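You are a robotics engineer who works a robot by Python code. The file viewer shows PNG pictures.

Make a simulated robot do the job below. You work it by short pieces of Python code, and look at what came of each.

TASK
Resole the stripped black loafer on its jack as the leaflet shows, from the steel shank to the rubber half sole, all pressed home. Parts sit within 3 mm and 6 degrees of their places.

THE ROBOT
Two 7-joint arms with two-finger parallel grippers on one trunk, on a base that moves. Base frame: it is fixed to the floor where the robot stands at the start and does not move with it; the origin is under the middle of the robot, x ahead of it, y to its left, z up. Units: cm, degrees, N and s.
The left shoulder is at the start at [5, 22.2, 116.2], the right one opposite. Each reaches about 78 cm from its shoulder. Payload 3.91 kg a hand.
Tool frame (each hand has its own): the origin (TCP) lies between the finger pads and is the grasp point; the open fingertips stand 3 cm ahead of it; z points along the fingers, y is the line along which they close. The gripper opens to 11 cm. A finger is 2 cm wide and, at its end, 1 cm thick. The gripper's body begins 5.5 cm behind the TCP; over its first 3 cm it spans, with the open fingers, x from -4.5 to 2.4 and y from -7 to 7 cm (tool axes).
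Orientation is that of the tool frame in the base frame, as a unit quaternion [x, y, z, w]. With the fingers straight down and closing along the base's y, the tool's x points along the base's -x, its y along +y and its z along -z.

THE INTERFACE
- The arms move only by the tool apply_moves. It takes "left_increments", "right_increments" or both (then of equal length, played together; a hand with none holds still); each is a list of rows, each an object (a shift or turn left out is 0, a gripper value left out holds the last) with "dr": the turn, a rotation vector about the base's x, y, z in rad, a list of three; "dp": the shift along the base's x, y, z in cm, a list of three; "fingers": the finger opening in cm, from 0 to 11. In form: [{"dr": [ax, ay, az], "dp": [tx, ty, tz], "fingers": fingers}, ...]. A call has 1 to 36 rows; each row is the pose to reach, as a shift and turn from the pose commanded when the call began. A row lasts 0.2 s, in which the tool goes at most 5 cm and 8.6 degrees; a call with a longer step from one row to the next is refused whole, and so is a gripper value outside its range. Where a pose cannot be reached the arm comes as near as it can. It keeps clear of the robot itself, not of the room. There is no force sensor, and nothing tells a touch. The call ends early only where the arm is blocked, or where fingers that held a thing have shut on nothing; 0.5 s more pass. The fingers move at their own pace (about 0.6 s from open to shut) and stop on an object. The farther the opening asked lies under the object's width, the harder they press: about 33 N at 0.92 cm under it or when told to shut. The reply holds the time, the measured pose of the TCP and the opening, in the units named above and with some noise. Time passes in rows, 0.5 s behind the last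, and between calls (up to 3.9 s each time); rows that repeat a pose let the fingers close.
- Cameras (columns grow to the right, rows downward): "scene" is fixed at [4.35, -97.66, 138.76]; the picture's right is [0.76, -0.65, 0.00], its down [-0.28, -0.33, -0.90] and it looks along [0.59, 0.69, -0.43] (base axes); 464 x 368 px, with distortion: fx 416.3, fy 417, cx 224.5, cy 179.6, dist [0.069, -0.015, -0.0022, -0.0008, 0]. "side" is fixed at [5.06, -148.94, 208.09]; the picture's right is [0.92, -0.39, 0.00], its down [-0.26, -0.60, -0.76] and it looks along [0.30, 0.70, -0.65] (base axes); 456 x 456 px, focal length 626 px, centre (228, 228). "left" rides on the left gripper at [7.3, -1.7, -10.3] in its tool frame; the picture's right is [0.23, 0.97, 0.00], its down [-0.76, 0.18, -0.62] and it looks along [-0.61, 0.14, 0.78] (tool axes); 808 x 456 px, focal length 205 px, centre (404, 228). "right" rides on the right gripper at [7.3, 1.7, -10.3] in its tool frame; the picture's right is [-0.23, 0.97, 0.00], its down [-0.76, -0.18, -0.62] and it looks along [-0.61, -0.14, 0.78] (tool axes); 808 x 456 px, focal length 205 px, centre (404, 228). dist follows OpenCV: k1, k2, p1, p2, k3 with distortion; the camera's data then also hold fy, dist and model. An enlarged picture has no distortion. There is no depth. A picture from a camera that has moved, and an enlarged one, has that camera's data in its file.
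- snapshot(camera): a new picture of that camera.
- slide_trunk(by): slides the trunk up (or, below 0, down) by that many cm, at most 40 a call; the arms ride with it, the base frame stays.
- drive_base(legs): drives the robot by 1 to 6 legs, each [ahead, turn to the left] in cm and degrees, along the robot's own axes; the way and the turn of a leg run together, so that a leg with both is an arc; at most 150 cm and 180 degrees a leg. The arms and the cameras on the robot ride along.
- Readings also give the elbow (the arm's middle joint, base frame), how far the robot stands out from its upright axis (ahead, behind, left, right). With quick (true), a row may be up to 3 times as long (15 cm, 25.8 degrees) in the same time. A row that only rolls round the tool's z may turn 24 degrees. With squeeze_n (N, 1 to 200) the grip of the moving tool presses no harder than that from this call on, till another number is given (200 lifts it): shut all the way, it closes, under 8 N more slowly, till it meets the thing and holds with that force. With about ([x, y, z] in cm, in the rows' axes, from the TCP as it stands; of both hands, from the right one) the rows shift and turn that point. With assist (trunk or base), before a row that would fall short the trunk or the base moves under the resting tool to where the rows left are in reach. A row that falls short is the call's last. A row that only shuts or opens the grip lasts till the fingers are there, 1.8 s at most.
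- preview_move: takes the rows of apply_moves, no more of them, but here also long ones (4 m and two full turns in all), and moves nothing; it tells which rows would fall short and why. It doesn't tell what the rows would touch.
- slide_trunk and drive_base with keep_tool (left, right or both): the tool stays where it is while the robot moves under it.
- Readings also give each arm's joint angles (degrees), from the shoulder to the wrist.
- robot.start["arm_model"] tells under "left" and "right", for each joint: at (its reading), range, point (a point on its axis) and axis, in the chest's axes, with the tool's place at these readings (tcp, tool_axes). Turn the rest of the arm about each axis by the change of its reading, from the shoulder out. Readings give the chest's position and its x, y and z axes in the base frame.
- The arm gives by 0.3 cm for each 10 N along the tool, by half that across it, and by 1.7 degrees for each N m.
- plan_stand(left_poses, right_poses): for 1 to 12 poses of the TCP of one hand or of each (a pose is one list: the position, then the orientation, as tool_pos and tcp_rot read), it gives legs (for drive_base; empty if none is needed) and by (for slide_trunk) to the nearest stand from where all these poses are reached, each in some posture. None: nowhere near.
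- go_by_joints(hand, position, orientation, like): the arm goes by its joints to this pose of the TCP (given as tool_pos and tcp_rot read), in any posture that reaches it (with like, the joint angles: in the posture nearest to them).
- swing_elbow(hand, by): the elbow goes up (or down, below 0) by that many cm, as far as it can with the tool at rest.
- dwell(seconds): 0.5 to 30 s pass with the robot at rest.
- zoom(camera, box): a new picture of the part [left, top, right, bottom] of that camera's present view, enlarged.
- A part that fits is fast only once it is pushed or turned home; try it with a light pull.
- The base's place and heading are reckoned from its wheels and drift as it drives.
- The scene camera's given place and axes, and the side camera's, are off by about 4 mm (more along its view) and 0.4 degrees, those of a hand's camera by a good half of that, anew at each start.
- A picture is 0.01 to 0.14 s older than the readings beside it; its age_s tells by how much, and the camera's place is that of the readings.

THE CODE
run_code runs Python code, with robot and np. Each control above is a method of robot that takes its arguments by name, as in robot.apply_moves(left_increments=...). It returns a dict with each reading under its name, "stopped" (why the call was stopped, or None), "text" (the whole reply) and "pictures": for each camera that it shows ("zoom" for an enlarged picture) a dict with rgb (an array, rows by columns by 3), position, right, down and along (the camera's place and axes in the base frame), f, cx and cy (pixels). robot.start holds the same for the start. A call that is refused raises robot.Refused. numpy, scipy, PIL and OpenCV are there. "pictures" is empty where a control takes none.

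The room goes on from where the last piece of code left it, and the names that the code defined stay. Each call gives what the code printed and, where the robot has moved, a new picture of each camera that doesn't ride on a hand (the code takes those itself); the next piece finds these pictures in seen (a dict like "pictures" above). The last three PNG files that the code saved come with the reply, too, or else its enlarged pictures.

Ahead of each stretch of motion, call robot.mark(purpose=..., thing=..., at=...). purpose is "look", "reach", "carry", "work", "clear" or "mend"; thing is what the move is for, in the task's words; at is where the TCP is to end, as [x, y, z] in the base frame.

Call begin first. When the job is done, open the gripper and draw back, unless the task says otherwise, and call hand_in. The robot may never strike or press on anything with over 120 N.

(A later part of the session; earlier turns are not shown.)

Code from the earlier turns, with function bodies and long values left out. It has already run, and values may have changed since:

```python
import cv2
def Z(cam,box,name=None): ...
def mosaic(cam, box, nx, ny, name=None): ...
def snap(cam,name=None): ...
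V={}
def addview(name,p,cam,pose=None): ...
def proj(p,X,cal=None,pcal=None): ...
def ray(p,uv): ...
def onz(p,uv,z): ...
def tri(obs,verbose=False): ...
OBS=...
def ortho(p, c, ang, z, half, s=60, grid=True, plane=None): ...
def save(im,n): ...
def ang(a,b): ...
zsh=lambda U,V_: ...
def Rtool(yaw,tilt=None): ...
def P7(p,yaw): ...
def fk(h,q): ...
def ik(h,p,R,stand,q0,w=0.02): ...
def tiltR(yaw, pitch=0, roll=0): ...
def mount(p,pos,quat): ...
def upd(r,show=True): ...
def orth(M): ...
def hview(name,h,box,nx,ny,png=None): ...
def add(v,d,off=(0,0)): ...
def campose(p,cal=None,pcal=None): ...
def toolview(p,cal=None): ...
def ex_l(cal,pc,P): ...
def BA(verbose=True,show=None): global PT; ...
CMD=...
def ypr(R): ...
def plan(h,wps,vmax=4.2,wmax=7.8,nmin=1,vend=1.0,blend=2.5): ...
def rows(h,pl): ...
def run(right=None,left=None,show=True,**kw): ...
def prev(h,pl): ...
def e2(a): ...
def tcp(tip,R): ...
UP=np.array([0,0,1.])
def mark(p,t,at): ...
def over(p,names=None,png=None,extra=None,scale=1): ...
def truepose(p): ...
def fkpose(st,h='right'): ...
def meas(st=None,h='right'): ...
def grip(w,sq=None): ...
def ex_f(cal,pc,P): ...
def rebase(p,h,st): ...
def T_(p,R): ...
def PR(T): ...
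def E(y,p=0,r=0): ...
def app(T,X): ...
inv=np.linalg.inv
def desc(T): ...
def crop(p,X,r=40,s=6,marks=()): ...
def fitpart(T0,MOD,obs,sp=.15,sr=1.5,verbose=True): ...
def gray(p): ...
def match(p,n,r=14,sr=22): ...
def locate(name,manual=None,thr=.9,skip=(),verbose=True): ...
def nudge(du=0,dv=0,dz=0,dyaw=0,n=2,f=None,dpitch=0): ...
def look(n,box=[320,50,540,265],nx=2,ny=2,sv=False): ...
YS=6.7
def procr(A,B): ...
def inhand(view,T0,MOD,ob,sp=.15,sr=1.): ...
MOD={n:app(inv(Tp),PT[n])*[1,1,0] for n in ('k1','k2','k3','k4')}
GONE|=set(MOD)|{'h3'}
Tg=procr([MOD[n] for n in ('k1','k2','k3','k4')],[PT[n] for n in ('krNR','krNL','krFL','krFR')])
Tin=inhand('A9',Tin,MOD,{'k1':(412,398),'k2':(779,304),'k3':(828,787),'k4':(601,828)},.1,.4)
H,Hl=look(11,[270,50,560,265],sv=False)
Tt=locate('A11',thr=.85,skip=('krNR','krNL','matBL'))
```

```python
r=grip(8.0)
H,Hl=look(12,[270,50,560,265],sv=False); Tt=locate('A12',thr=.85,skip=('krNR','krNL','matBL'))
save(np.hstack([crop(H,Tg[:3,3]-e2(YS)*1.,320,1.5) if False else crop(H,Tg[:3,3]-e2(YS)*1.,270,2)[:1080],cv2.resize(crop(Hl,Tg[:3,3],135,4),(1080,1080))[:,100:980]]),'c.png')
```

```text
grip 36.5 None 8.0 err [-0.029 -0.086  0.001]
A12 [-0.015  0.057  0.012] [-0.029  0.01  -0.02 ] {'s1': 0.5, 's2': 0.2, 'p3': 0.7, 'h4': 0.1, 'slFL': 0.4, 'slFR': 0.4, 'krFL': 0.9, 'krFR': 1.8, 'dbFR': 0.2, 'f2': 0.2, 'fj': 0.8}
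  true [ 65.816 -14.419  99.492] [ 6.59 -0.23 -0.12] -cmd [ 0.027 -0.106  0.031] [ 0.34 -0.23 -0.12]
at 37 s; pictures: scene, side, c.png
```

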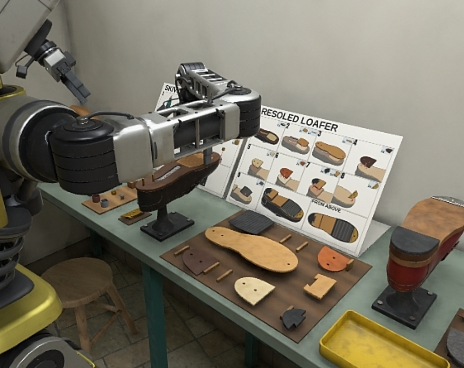

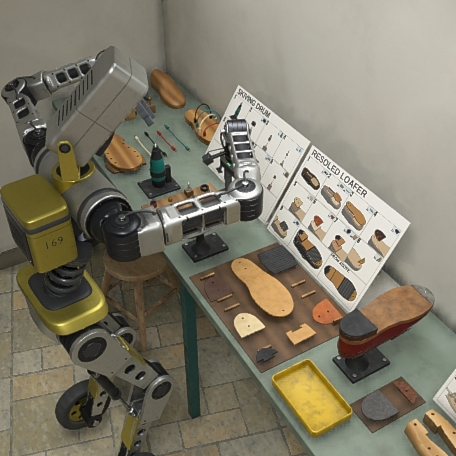

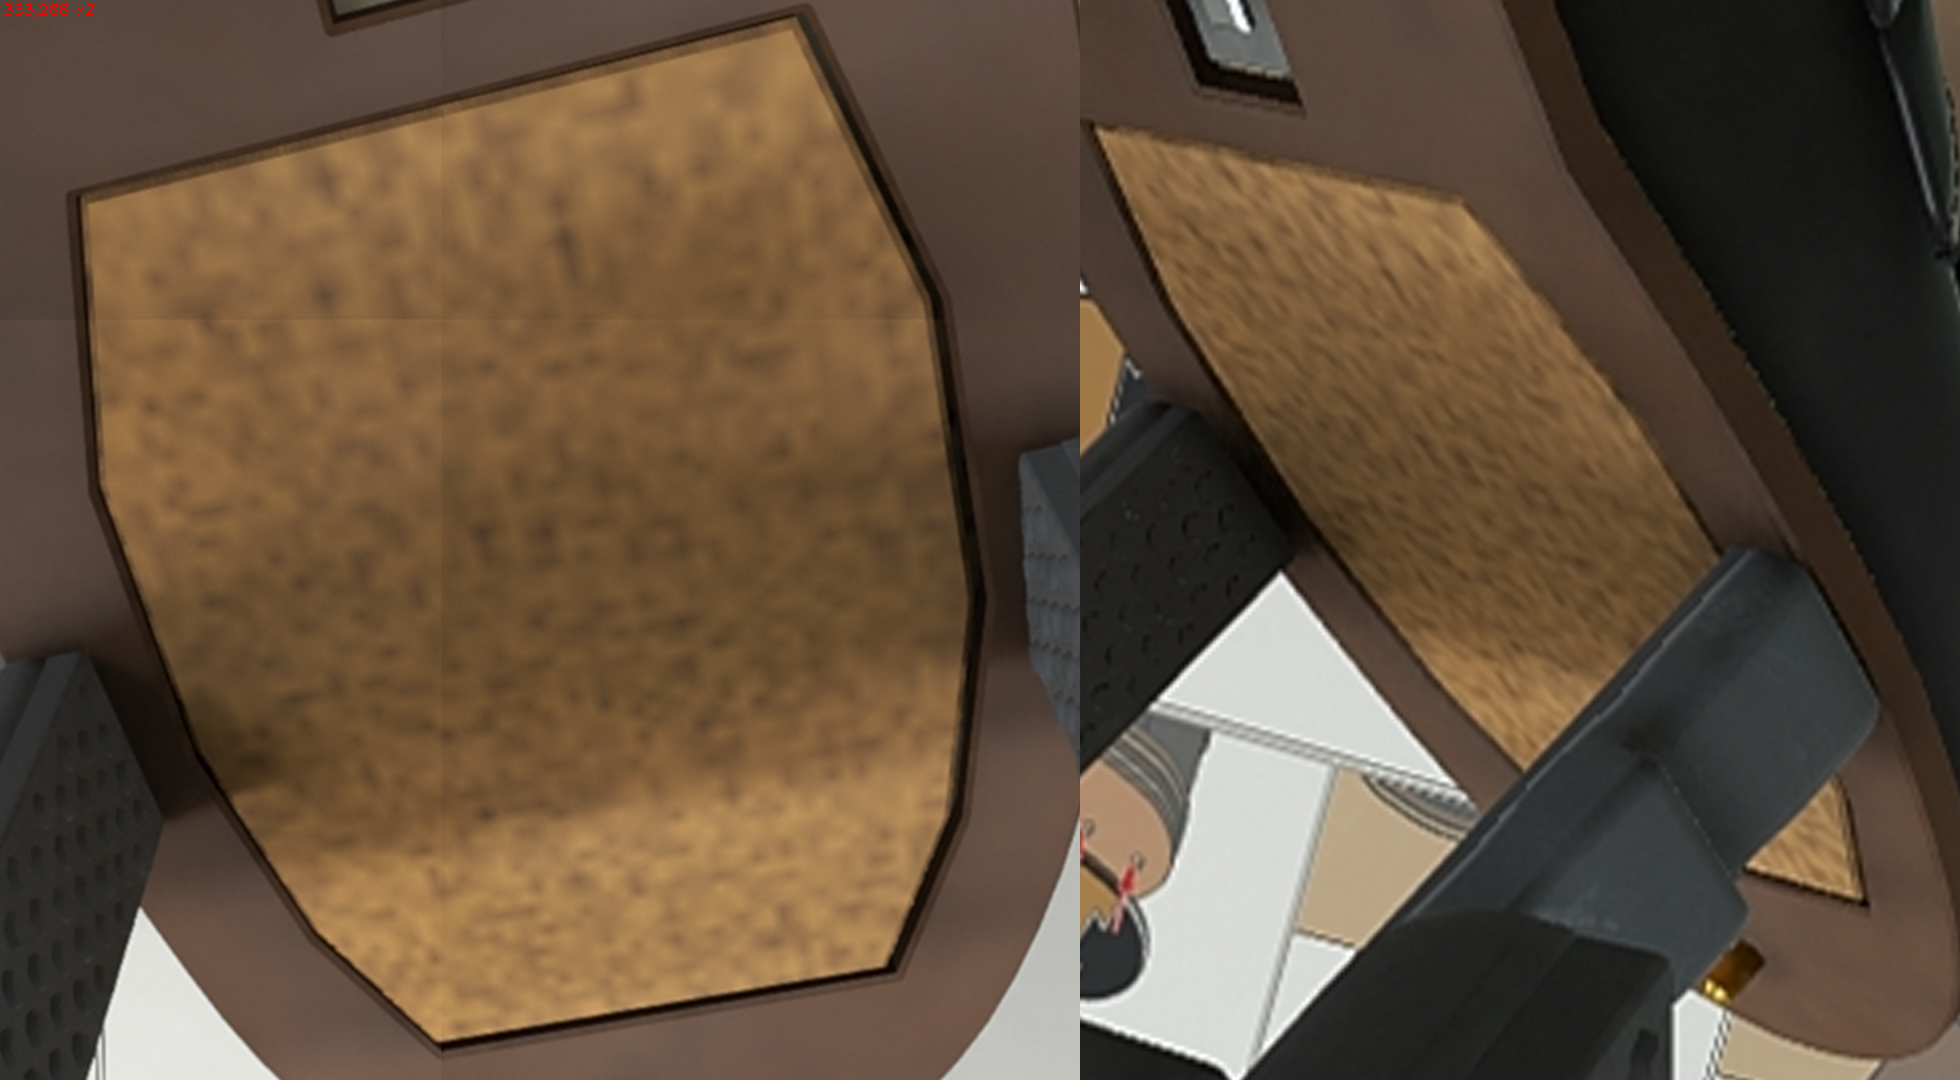

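```python
c=CMD['right'][0].copy(); Rp=CMD['right'][1]; pp=np.array([c[0],c[1],99.45-.95])
mark('work','cork filler',pp)
r=run(right=[(c+UP*.5,Rp,8.),(c+UP*.8,Rp,3.),(c+UP*.8,Rp,2.5),(c+UP*.5,Rp,2.5),(c,Rp,2.5),((c+pp)/2,Rp,2.5),(pp,Rp,2.5)])
H,Hl=look(13,[270,50,560,265]); Tt=locate('A13',thr=.85,skip=('krNR','krNL','matBL'))
save(np.hstack([crop(H,Tg[:3,3]-e2(YS)*1.,270,1),crop(Hl,Tg[:3,3],135,2)]),'c.png')
ysole=ang(PT['s1'],PT['s3'])-ang(PT['p1'],PT['p3'])+YS; print(ysole,PT['s1'],PT['s2'],PT['s3'],PT['p1b'],PT['slNL'],PT['slNR'])
zs=lambda U,V_:np.interp(U,[0,5.95,12.3,30],[PT['s1'][2]]*2+[PT['s3'][2]]*2)
save(np.vstack([ortho(V[v],PT['s1'],ysole,zs,(-3,26,-5.5,5.5),50) for v in ('HL3m','M2','M1')]),'a.png')
```

```text
right t 41.4 n 7 cmd [ 65.789 -14.313  98.5  ] [6.25 0.   0.  ] err [0.121 0.133 1.   ] ypr [ 6.42 -0.57 -0.03] w 2.6 q [91.1, 14.7, -87.8, 75.6, -90.0, 92.5, -112.7] elb [55.99, -41.49, 116.81] chest [16.12, -21.89, 116.35]
A13 [-0.075 -0.006  0.069] [-0.003  0.05  -0.049] {'s1': 0.7, 's2': 0.3, 'p3': 0.1, 'h4': 0.3, 'slFL': 0.4, 'slFR': 0.6, 'dbFR': 0.3, 'f2': 0.5, 'f4': 1.3, 'fj': 0.6, 'f1': 1.3, 'f3': 0.8}
  true [ 65.911 -14.243  99.409] [ 6.56 -0.56  0.01] -cmd [0.121 0.07  0.909] [ 0.31 -0.56  0.01]
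-83.26613957056529 [ 61.575 -26.839  81.736] [ 62.052 -29.902  81.731] [ 63.969 -50.024  83.329] [ 48.581 -16.344  94.931] [ 52.24  -14.863  94.889] [ 52.43  -16.455  94.891]
at 41 s; pictures: scene, side, c.png, a.png
```

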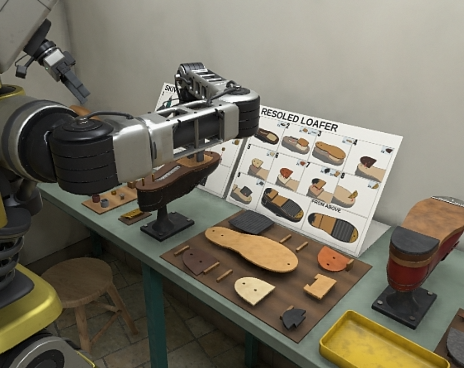

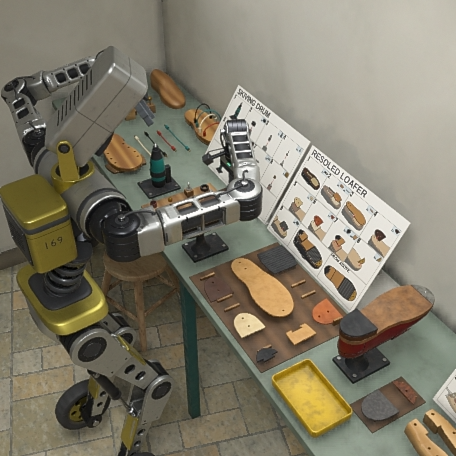

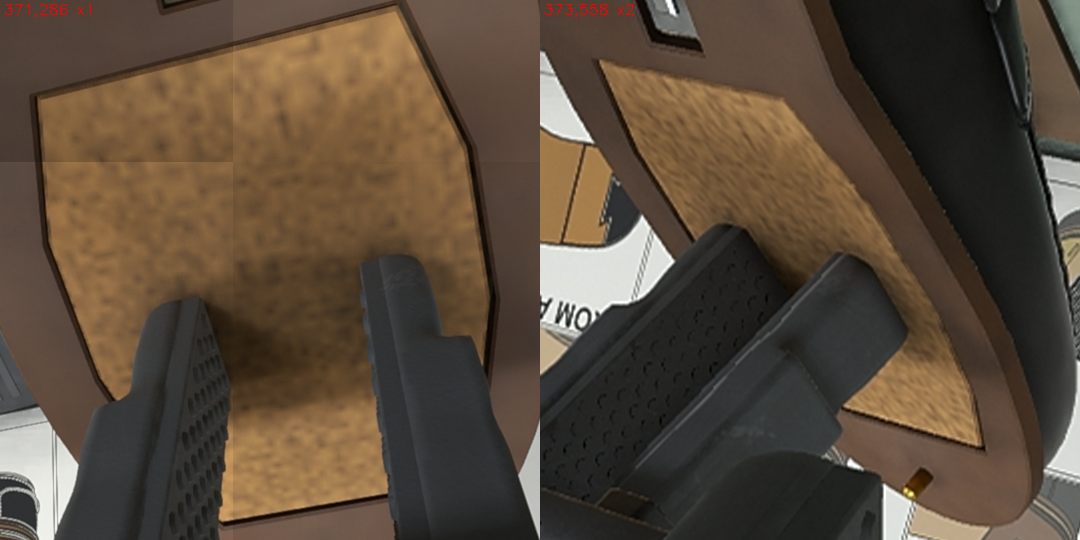

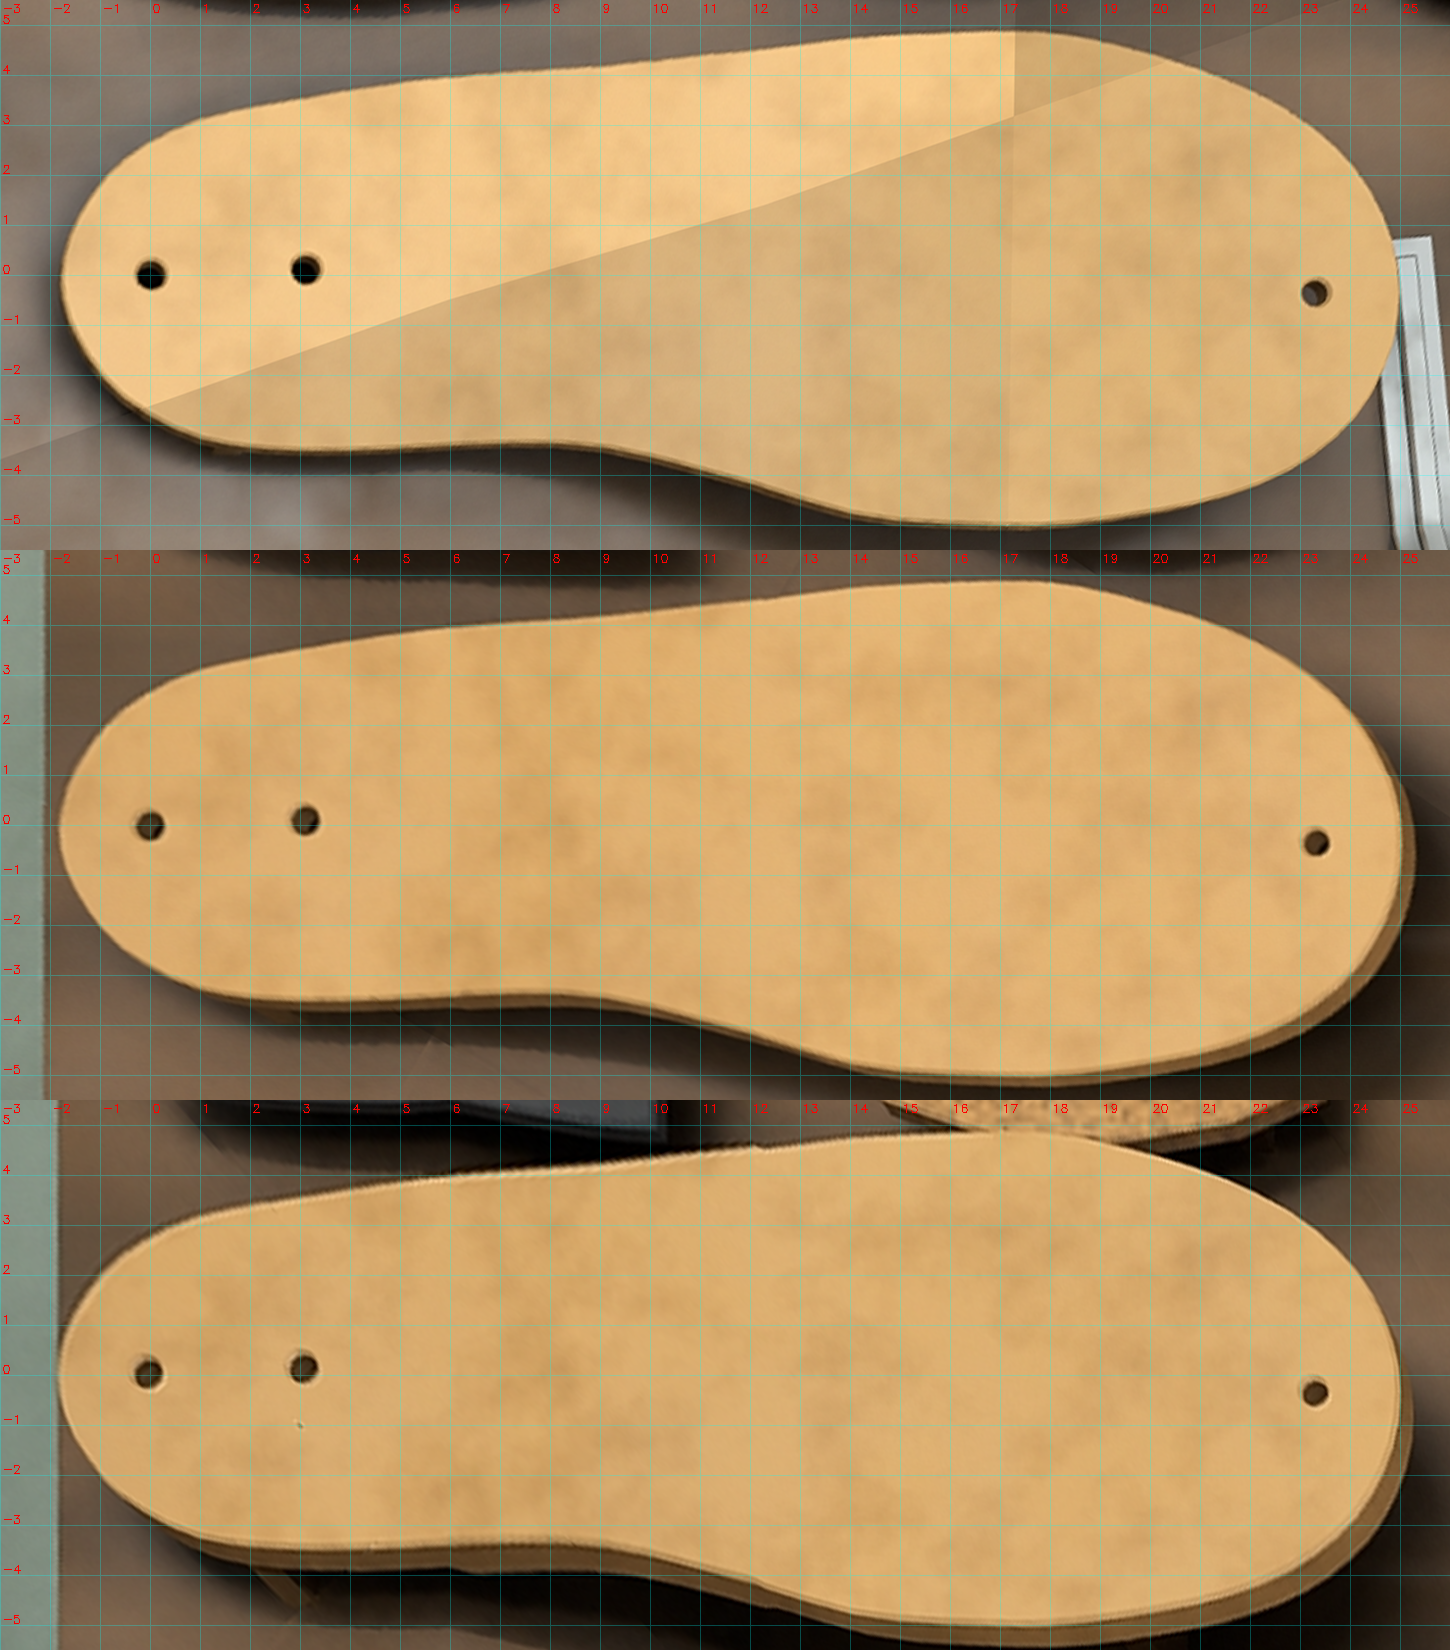

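```python
Tp=T_(PT['s1'],E(ysole)); MOD={n:app(inv(Tp),PT[n]) for n in ('s1','s2','s3')}
Rg=tiltR(ysole+3); tip=app(Tp,[7.25,.35,0]); tip[2]=81.32+.22; g=tcp(tip,Rg); print(g)
mark('reach','leather outsole',g)
c=CMD['right'][0]
pl=plan('right',[(c+UP*4.5,tiltR(0),2.5),((63.6,-33,101.5),tiltR(-52),8.3),(g+UP*9+[0,-1.2,0],Rg),(g+UP*2.5,Rg)])
r=run(right=pl)
H=hview('B3','right',[270,10,560,265],2,2); Tt=locate('B3',thr=.85); _=over(H,png='a.png')
_=snap('left','b.png')
```

```text
[ 62.773 -33.998  84.54 ]
right t 45.1 n 16 cmd [ 62.773 -33.998  87.04 ] [-80.27   0.     0.  ] err [-0.193  0.008 -0.07 ] ypr [-80.02  -0.07  -0.09] w 8.3 q [78.1, 51.2, -94.4, 104.9, -100.8, 78.9, -31.9] elb [50.68, -59.21, 112.04] chest [16.31, -21.9, 116.14]
B3 [-0.039  0.024  0.009] [-0.007 -0.009 -0.005] {'s2': 0.1}
  true [ 62.583 -34.002  86.926] [-80.04  -0.06  -0.13] -cmd [-0.19  -0.004 -0.114] [ 0.23 -0.06 -0.13]
at 45 s; pictures: scene, side, a.png, b.png
```

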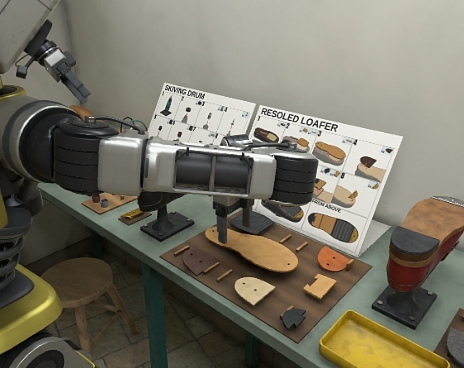

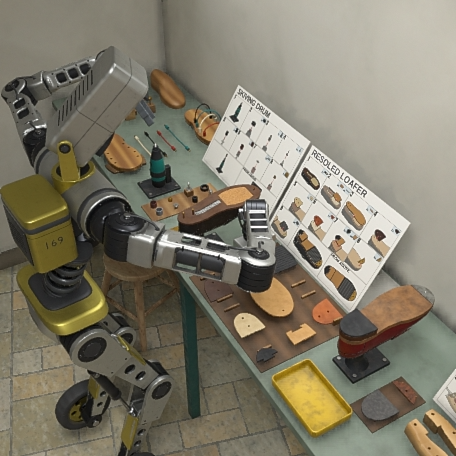

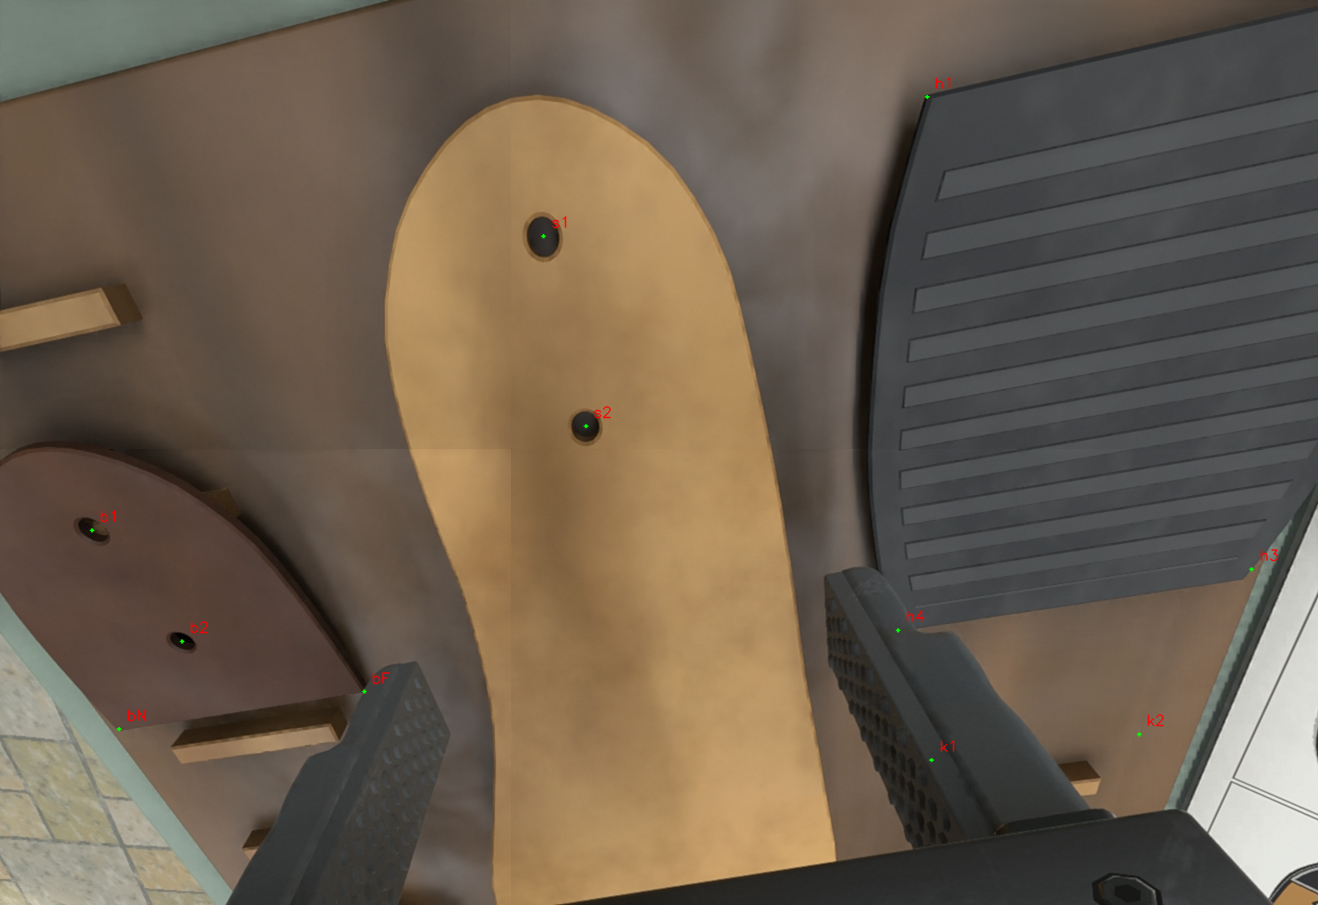

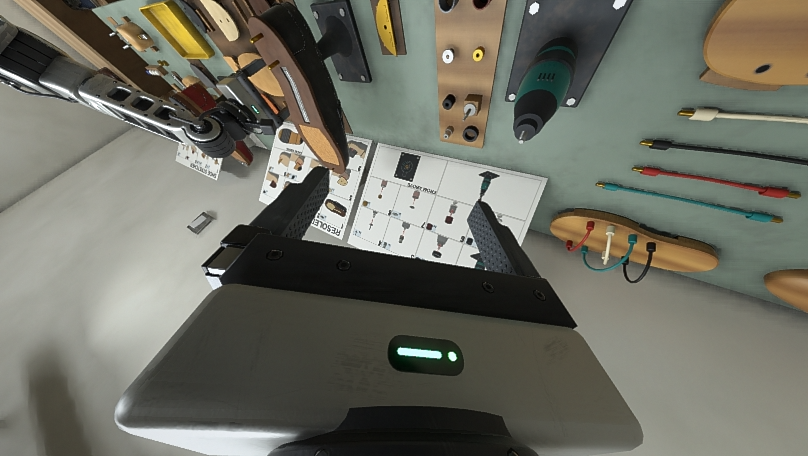

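```python
add('B3',{'s1':(543,236.5),'s2':(586,426.5),'b1':(91.5,530),'b2':(181.5,641),'h1':(926,97),'h3':(1246,578),'bN':(119,729)})
OBS['h3'].pop('M1');OBS['h3'].pop('M2'); add('M1',{'h3':(738,175)}); add('A9',{'h3':(231,692)})
r=run(right=plan('right',[(g+[.17,0,.1],Rg)],nmin=4,vend=.6))
r=grip(0,30)
H=hview('B4','right',[270,10,560,265],2,2,'a.png'); Tt=locate('B4',thr=.85,skip=('s1','s2','s3'))
Sx=mosaic('scene',[195,215,305,280],2,1,'b.png'); addview('Sx1',Sx,'scene'); print(proj(Sx,PT['s3']))
```

```text
right t 46.2 n 4 cmd [ 62.943 -33.998  84.64 ] [-80.27   0.     0.  ] err [0.047 0.078 0.01 ] ypr [-79.93  -0.06  -0.25] w 8.3 q [75.6, 49.9, -95.3, 102.1, -102.7, 76.3, -32.7] elb [50.31, -58.65, 111.01] chest [16.32, -21.91, 116.14]
grip 47.6 None 7.44 err [ 0.037  0.103 -0.064]
B4 [-0.041  0.058 -0.04 ] [-0.017 -0.038  0.026] {'b2': 1.2, 'bN': 0.7, 'bF': 8.4, 'h1': 0.2}
  true [ 62.93  -33.916  84.646] [-80.02  -0.08  -0.27] -cmd [-0.013  0.081  0.006] [ 0.24 -0.08 -0.27]
[600.923 278.599]
at 48 s; pictures: scene, side, a.png, b.png
```

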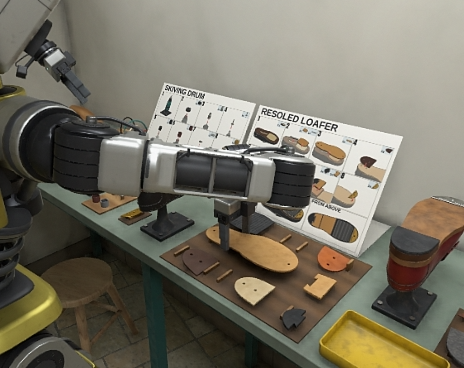

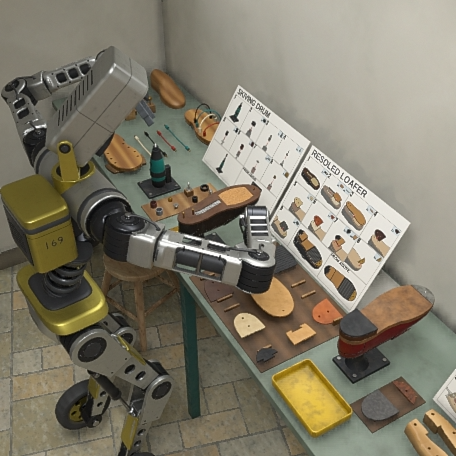

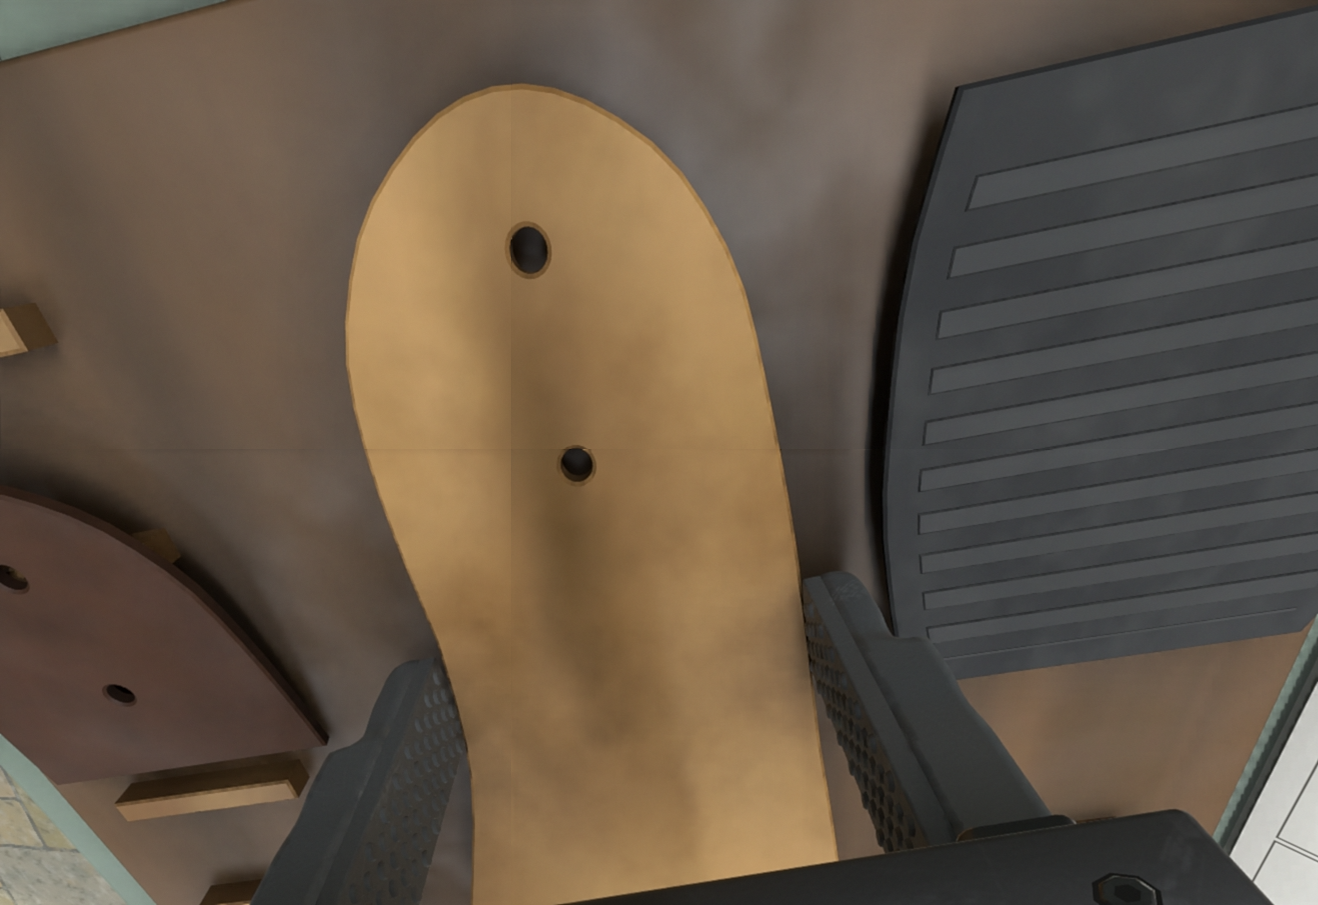

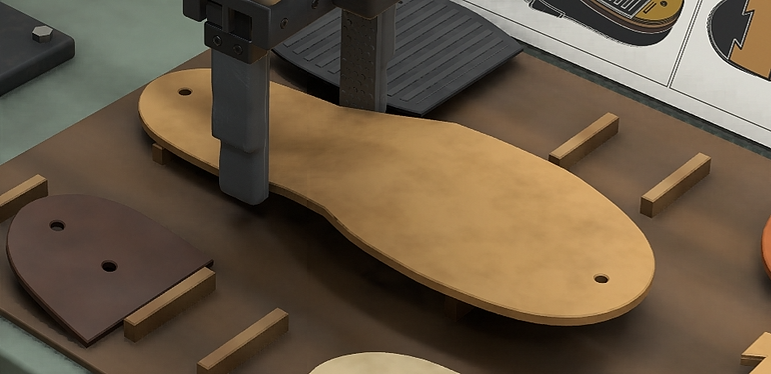

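```python
Tn=fitpart(Tp,MOD,{'B4':{'s1':(528.5,250),'s2':(577,465.5)},'Sx1':{'s3':(601,279),'s1':(185,92)}},.05,.3)
Tin=inv(Tt)@Tn; GONE|={'s1','s2','s3'}
Tg=procr([MOD[n] for n in ('s1','s2','s3')],[PT[n] for n in ('p1','p2','p3')]); Tg[2,3]=95.33; print(desc(Tg),[app(inv(Tg),PT['p'+n[1]])-MOD[n] for n in MOD])
pg,Rg2=PR(Tg@inv(Tin)); Rg2=tiltR(ypr(Rg2)[0]); print(pg,ypr(Rg2))
mark('carry','leather outsole',pg)
c=CMD['right'][0]
pl=plan('right',[(c+[0,-.8,6],Rg),((61,-35,102.5),tiltR(-55)),(pg+[1,-5,7.5],tiltR(-2)),(pg+UP*6.5,Rg2),(pg+UP*3.6,Rg2)],vmax=3.5,wmax=7)
r=run(right=pl)
H,Hl=look(14,[270,10,560,265],sv=True); Tt=locate('A14',thr=.87); locate('LP14')
print(desc(inv(Tg)@Tt@Tin))
S4=mosaic('side',[178,165,266,225],2,1,'c.png'); addview('S4',S4,'side')
for v in ('A14','LP14','S4'): print(v,proj(V[v],app(Tt@Tin,list(MOD.values()))).round(1).tolist())
```

```text
fit d [ 0.04  0.3   0.02  0.03  0.06 -0.71] sd [0.01 0.01 0.03 0.3  0.15 0.18] res [-0.3  0.3 -0.3 -0.8  0.8 -0.1 -0.1  0.3]
(array([ 48.584, -16.358,  95.33 ]), array([6.7, 0. , 0. ])) [array([0.011, 0.001, 1.578]), array([ 0.005, -0.002,  1.58 ]), array([-0.016,  0.001,  0.249])]
[ 55.643 -15.219  98.225] [10.656  0.     0.   ]
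right t 51.8 n 19 cmd [ 55.643 -15.219 101.825] [10.66  0.    0.  ] err [-0.093 -0.051  0.015] ypr [10.55 -0.25  0.21] w 7.44 q [93.1, 19.9, -85.0, 101.1, -86.1, 95.2, -96.1] elb [55.64, -44.08, 118.05] chest [16.33, -21.91, 116.13]
A14 [0.016 0.078 0.02 ] [-0.018  0.043 -0.037] {'matFL': 0.4, 'b1': 1.2, 'b2': 0.6, 'tp': 0.5, 'bF': 1.2, 'oL': 0.7, 'h4': 1.1, 'tpN': 1.0, 'tpF': 1.6, 'tbNR': 0.7, 'tbNL': 1.0, 'tbFR': 0.1, 'tbFL': 0.2, 'dbFR': 0.5, 'dk': 1.3, 'ds': 0.9, 'dw': 0.7, 'fj': 0.9}
  true [ 55.706 -15.23  101.801] [10.63 -0.22  0.19] -cmd [ 0.064 -0.011 -0.024] [-0.02 -0.22  0.19]
LP14 [0.029 0.031 0.03 ] [ 0.     0.02  -0.012] {'matBL': 0.9, 'c1': 1.1, 'c2': 1.3, 'boltNL': 0.3, 'boltFL': 0.5, 'boltFR': 0.4, 'boltNR': 0.9, 'lA': 1.4, 'lD': 0.3, 'lE': 0.6, 'lF': 2.2, 'lG': 0.3, 'lH': 5.2, 'slNL': 0.3}
(array([0.064, 0.01 , 3.567]), array([-0.02, -0.05,  0.51]))
A14 [[528.2, 250.3], [576.7, 464.7], [680.1, 1110.7]]
LP14 [[119.4, 228.2], [209.9, 355.2], [512.9, 854.1]]
S4 [[105.0, 316.3], [175.4, 289.9], [628.6, 109.1]]
at 52 s; pictures: scene, side, a.png, b.png, c.png
```

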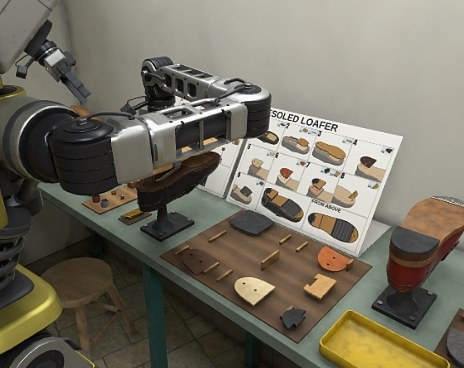

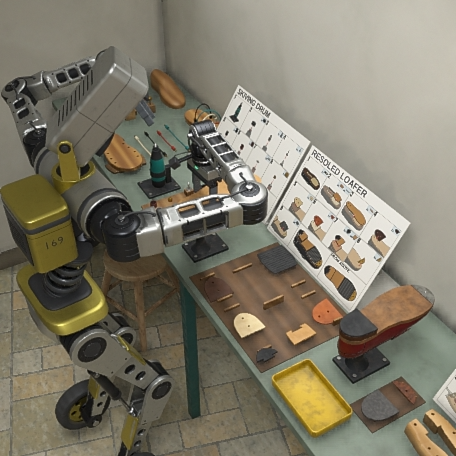

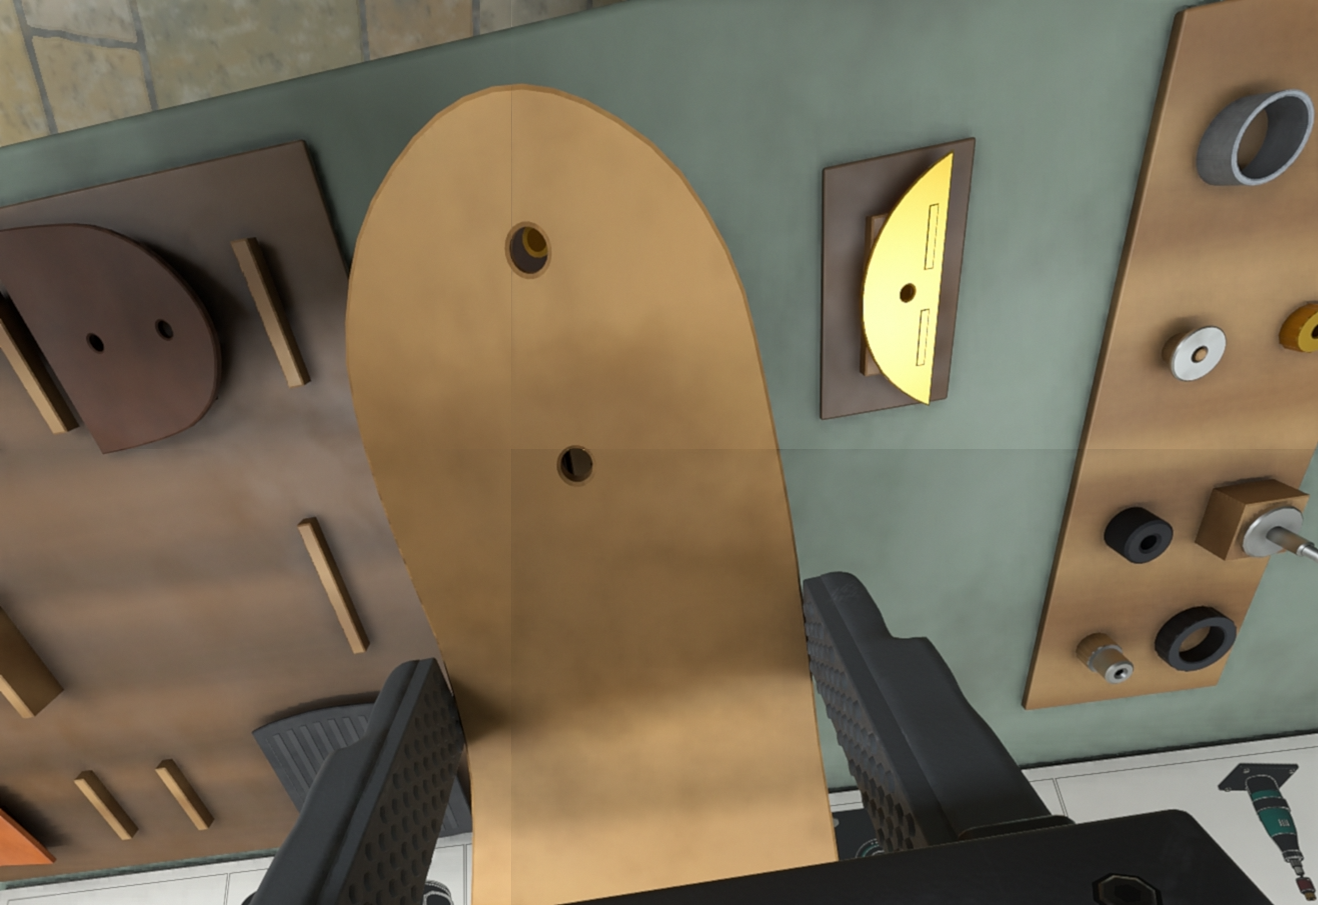

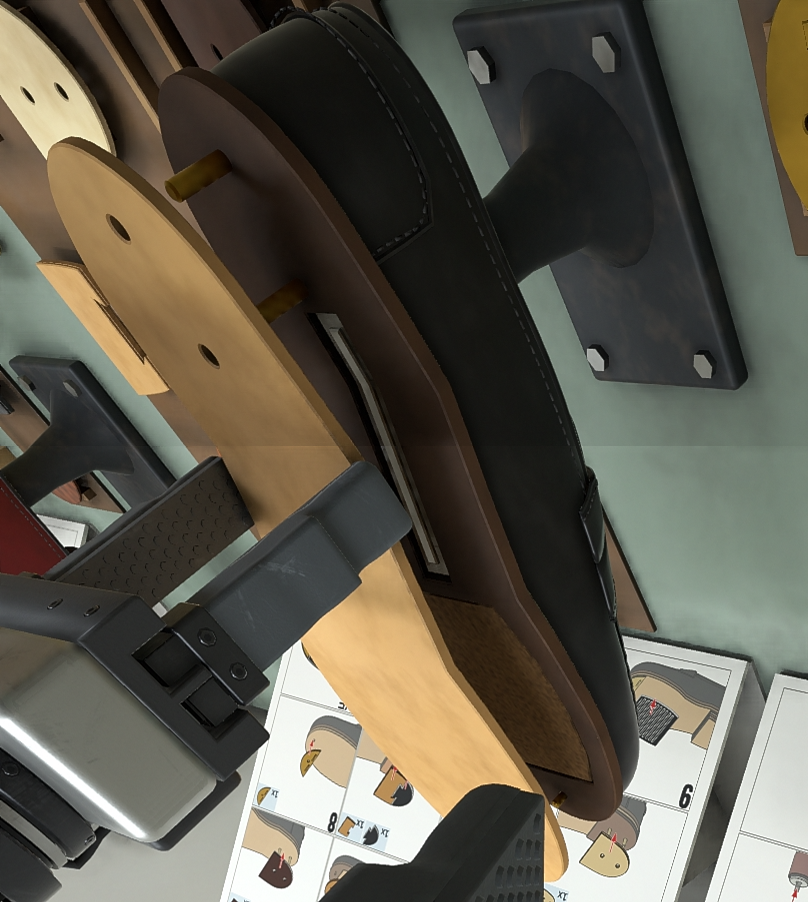

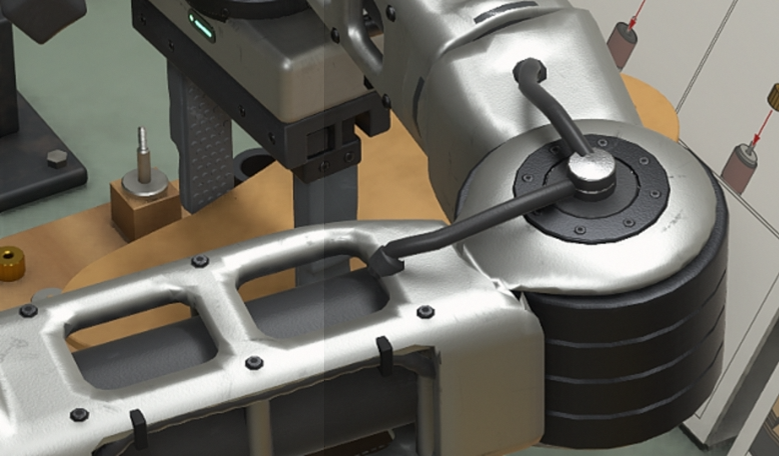

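```python
print('pin1 pred',proj(V['A14'],PT['p1']))
im=ortho(V['HL3m'],PT['s1'],ysole,zs,(-3,26,-5.5,5.5),50,grid=False).astype(int)
m=((im[...,0]>165)&(im[...,0]-im[...,2]>55)).astype(np.uint8)
cs=max(cv2.findContours(m,cv2.RETR_EXTERNAL,cv2.CHAIN_APPROX_NONE)[0],key=len)[:,0]
OUT=np.c_[cs[:,0]/50-3,5.5-cs[:,1]/50]; OUT=np.c_[OUT,zs(OUT[:,0],0)-PT['s1'][2]][::20]
Wd=app(Tt@Tin,OUT); toe=app(Tt@Tin,MOD['s3'])
S5=mosaic('scene',[165,135,230,190],1,1); addview('S5',S5,'scene')
save(np.hstack([crop(V[v],toe,100,3,list(Wd)+[toe,PT['p3']]) for v in ('LP14','S4','S5')]),'a.png')
```

```text
pin1 pred [537.98 239.16]
at 52 s; pictures: a.png
```

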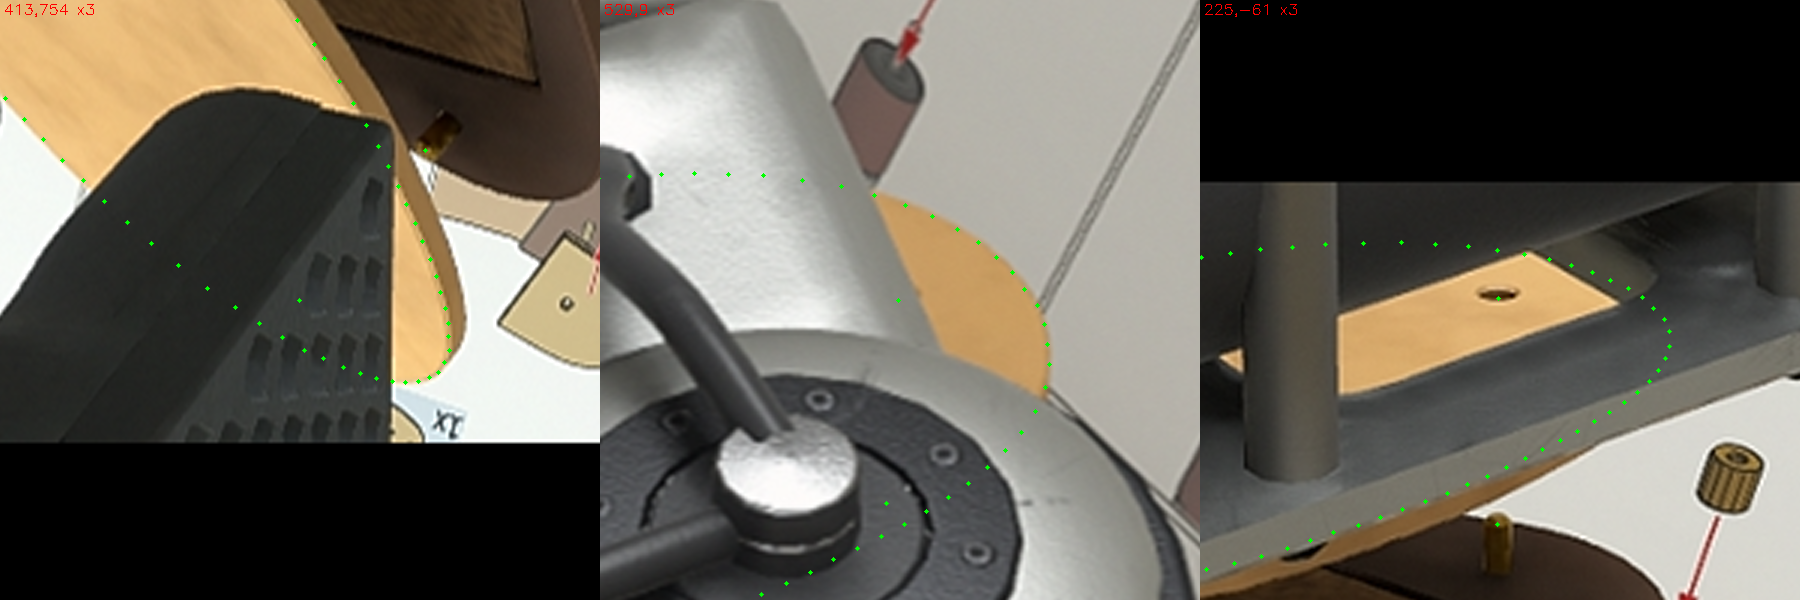

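```python
r=nudge(-.04,0,-2.5,0,n=5)
H,Hl=look(15,[270,10,560,265]); Tt=locate('A15',thr=.87,verbose=False); locate('LP15',verbose=False)
print(desc(inv(Tg)@Tt@Tin),app(inv(Tg)@Tt@Tin,MOD['s3'])-MOD['s3'])
Wd=app(Tt@Tin,OUT); toe=app(Tt@Tin,MOD['s3']); hs=list(app(Tt@Tin,list(MOD.values())))
S5=mosaic('scene',[165,135,230,190],1,1); addview('S5',S5,'scene')
save(np.hstack([crop(H,(hs[0]+hs[1])/2,150,2,hs)]+[crop(v,toe,100,3,list(Wd)+[toe,PT['p3']]) for v in (Hl,S5)]),'a.png'); save(Hl['rgb'],'b.png')
```

```text
right t 53.3 n 5 cmd [ 55.603 -15.224  99.325] [10.66  0.    0.  ] err [ 0.027 -0.096  0.085] ypr [10.55 -0.12  0.1 ] w 7.44 q [90.7, 20.1, -86.8, 101.6, -88.8, 93.0, -96.0] elb [56.01, -44.07, 116.59] chest [16.32, -21.9, 116.13]
  true [ 55.7   -15.202  99.336] [10.61 -0.17  0.17] -cmd [0.097 0.021 0.011] [-0.04 -0.17  0.17]
(array([0.059, 0.039, 1.108]), array([-0.04, -0.  ,  0.48])) [0.059 0.009 1.106]
at 53 s; pictures: scene, side, a.png, b.png
```

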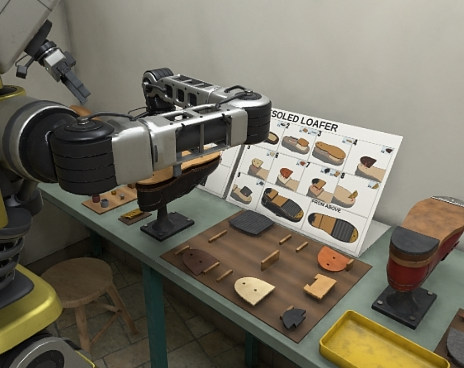

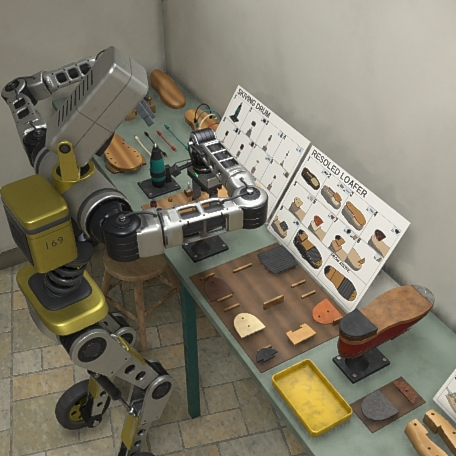

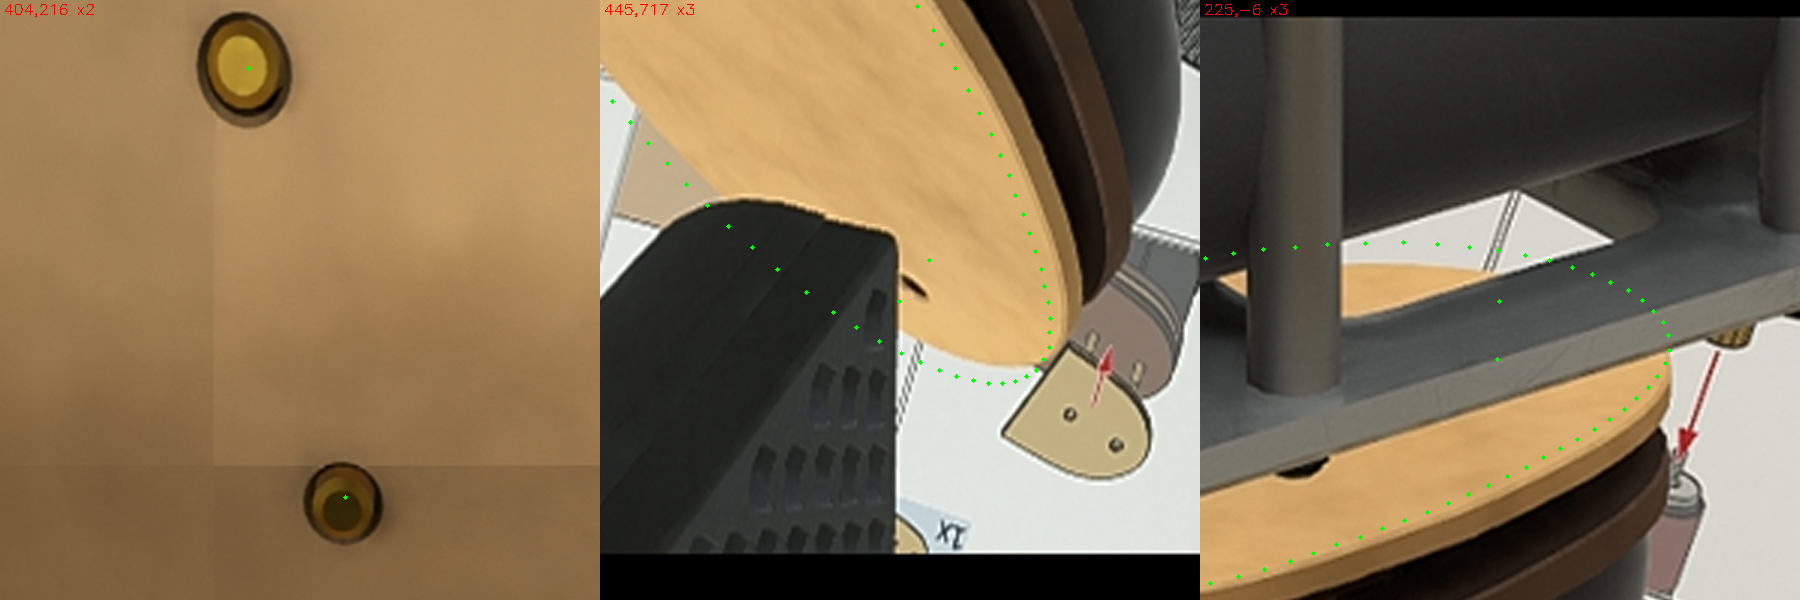

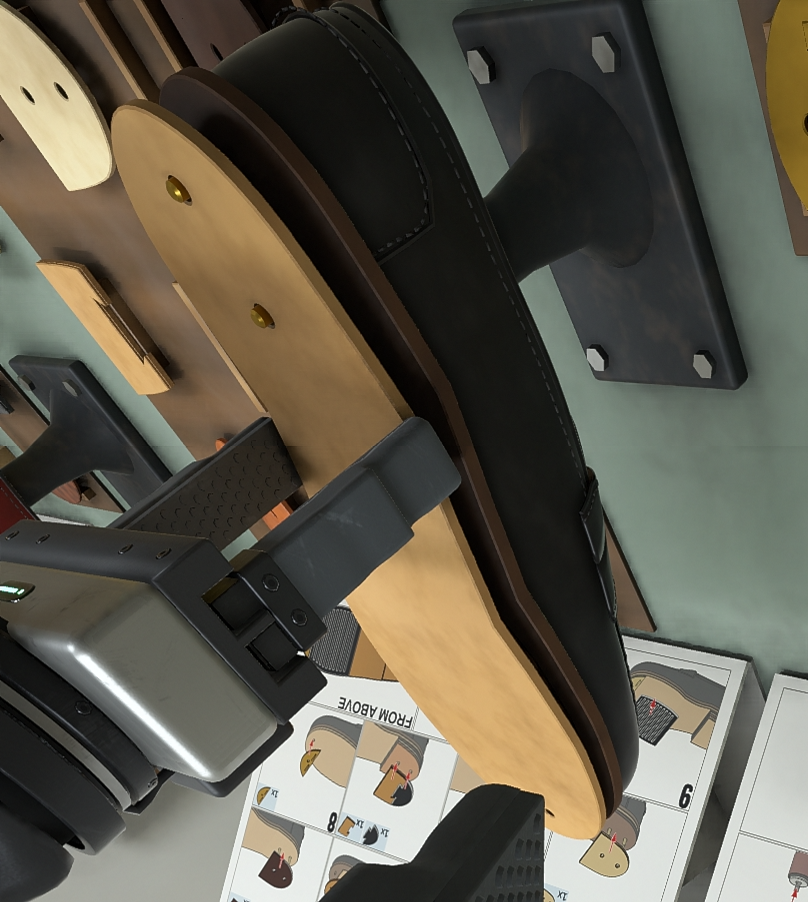

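```python
r=nudge(-.03,0,-.85,0,n=3)
def chk(n):
    global Tt,H,Hl
    H,Hl=look(n,[270,10,560,265]); Tt=locate('A%d'%n,thr=.87,verbose=False); locate('LP%d'%n,verbose=False)
    Wd=app(Tg,OUT); toe=app(Tg,MOD['s3']); hs=list(app(Tg,list(MOD.values())))
    S5=mosaic('scene',[130,140,230,210],2,1); addview('S5',S5,'scene')
    ex={str(' '*i):X for i,X in enumerate(list(Wd)+hs)}
    over(S5,[],'a.png',ex,2); over(Hl,[],'b.png',ex,1.5)
chk(16); print(desc(inv(Tg)@Tt@Tin))
```

```text
right t 54.2 n 3 cmd [ 55.573 -15.227  98.475] [10.66  0.    0.  ] err [-0.073  0.017  0.035] ypr [10.44 -0.58  0.06] w 7.44 q [89.9, 20.2, -87.5, 101.9, -90.0, 92.2, -95.8] elb [55.88, -44.07, 116.25] chest [16.3, -21.91, 116.13]
  true [ 55.661 -15.23   98.511] [10.56 -0.55  0.14] -cmd [ 0.088 -0.003  0.036] [-0.09 -0.55  0.14]
(array([0.036, 0.022, 0.236]), array([-0.09, -0.38,  0.47]))
at 54 s; pictures: scene, side, a.png, b.png
```

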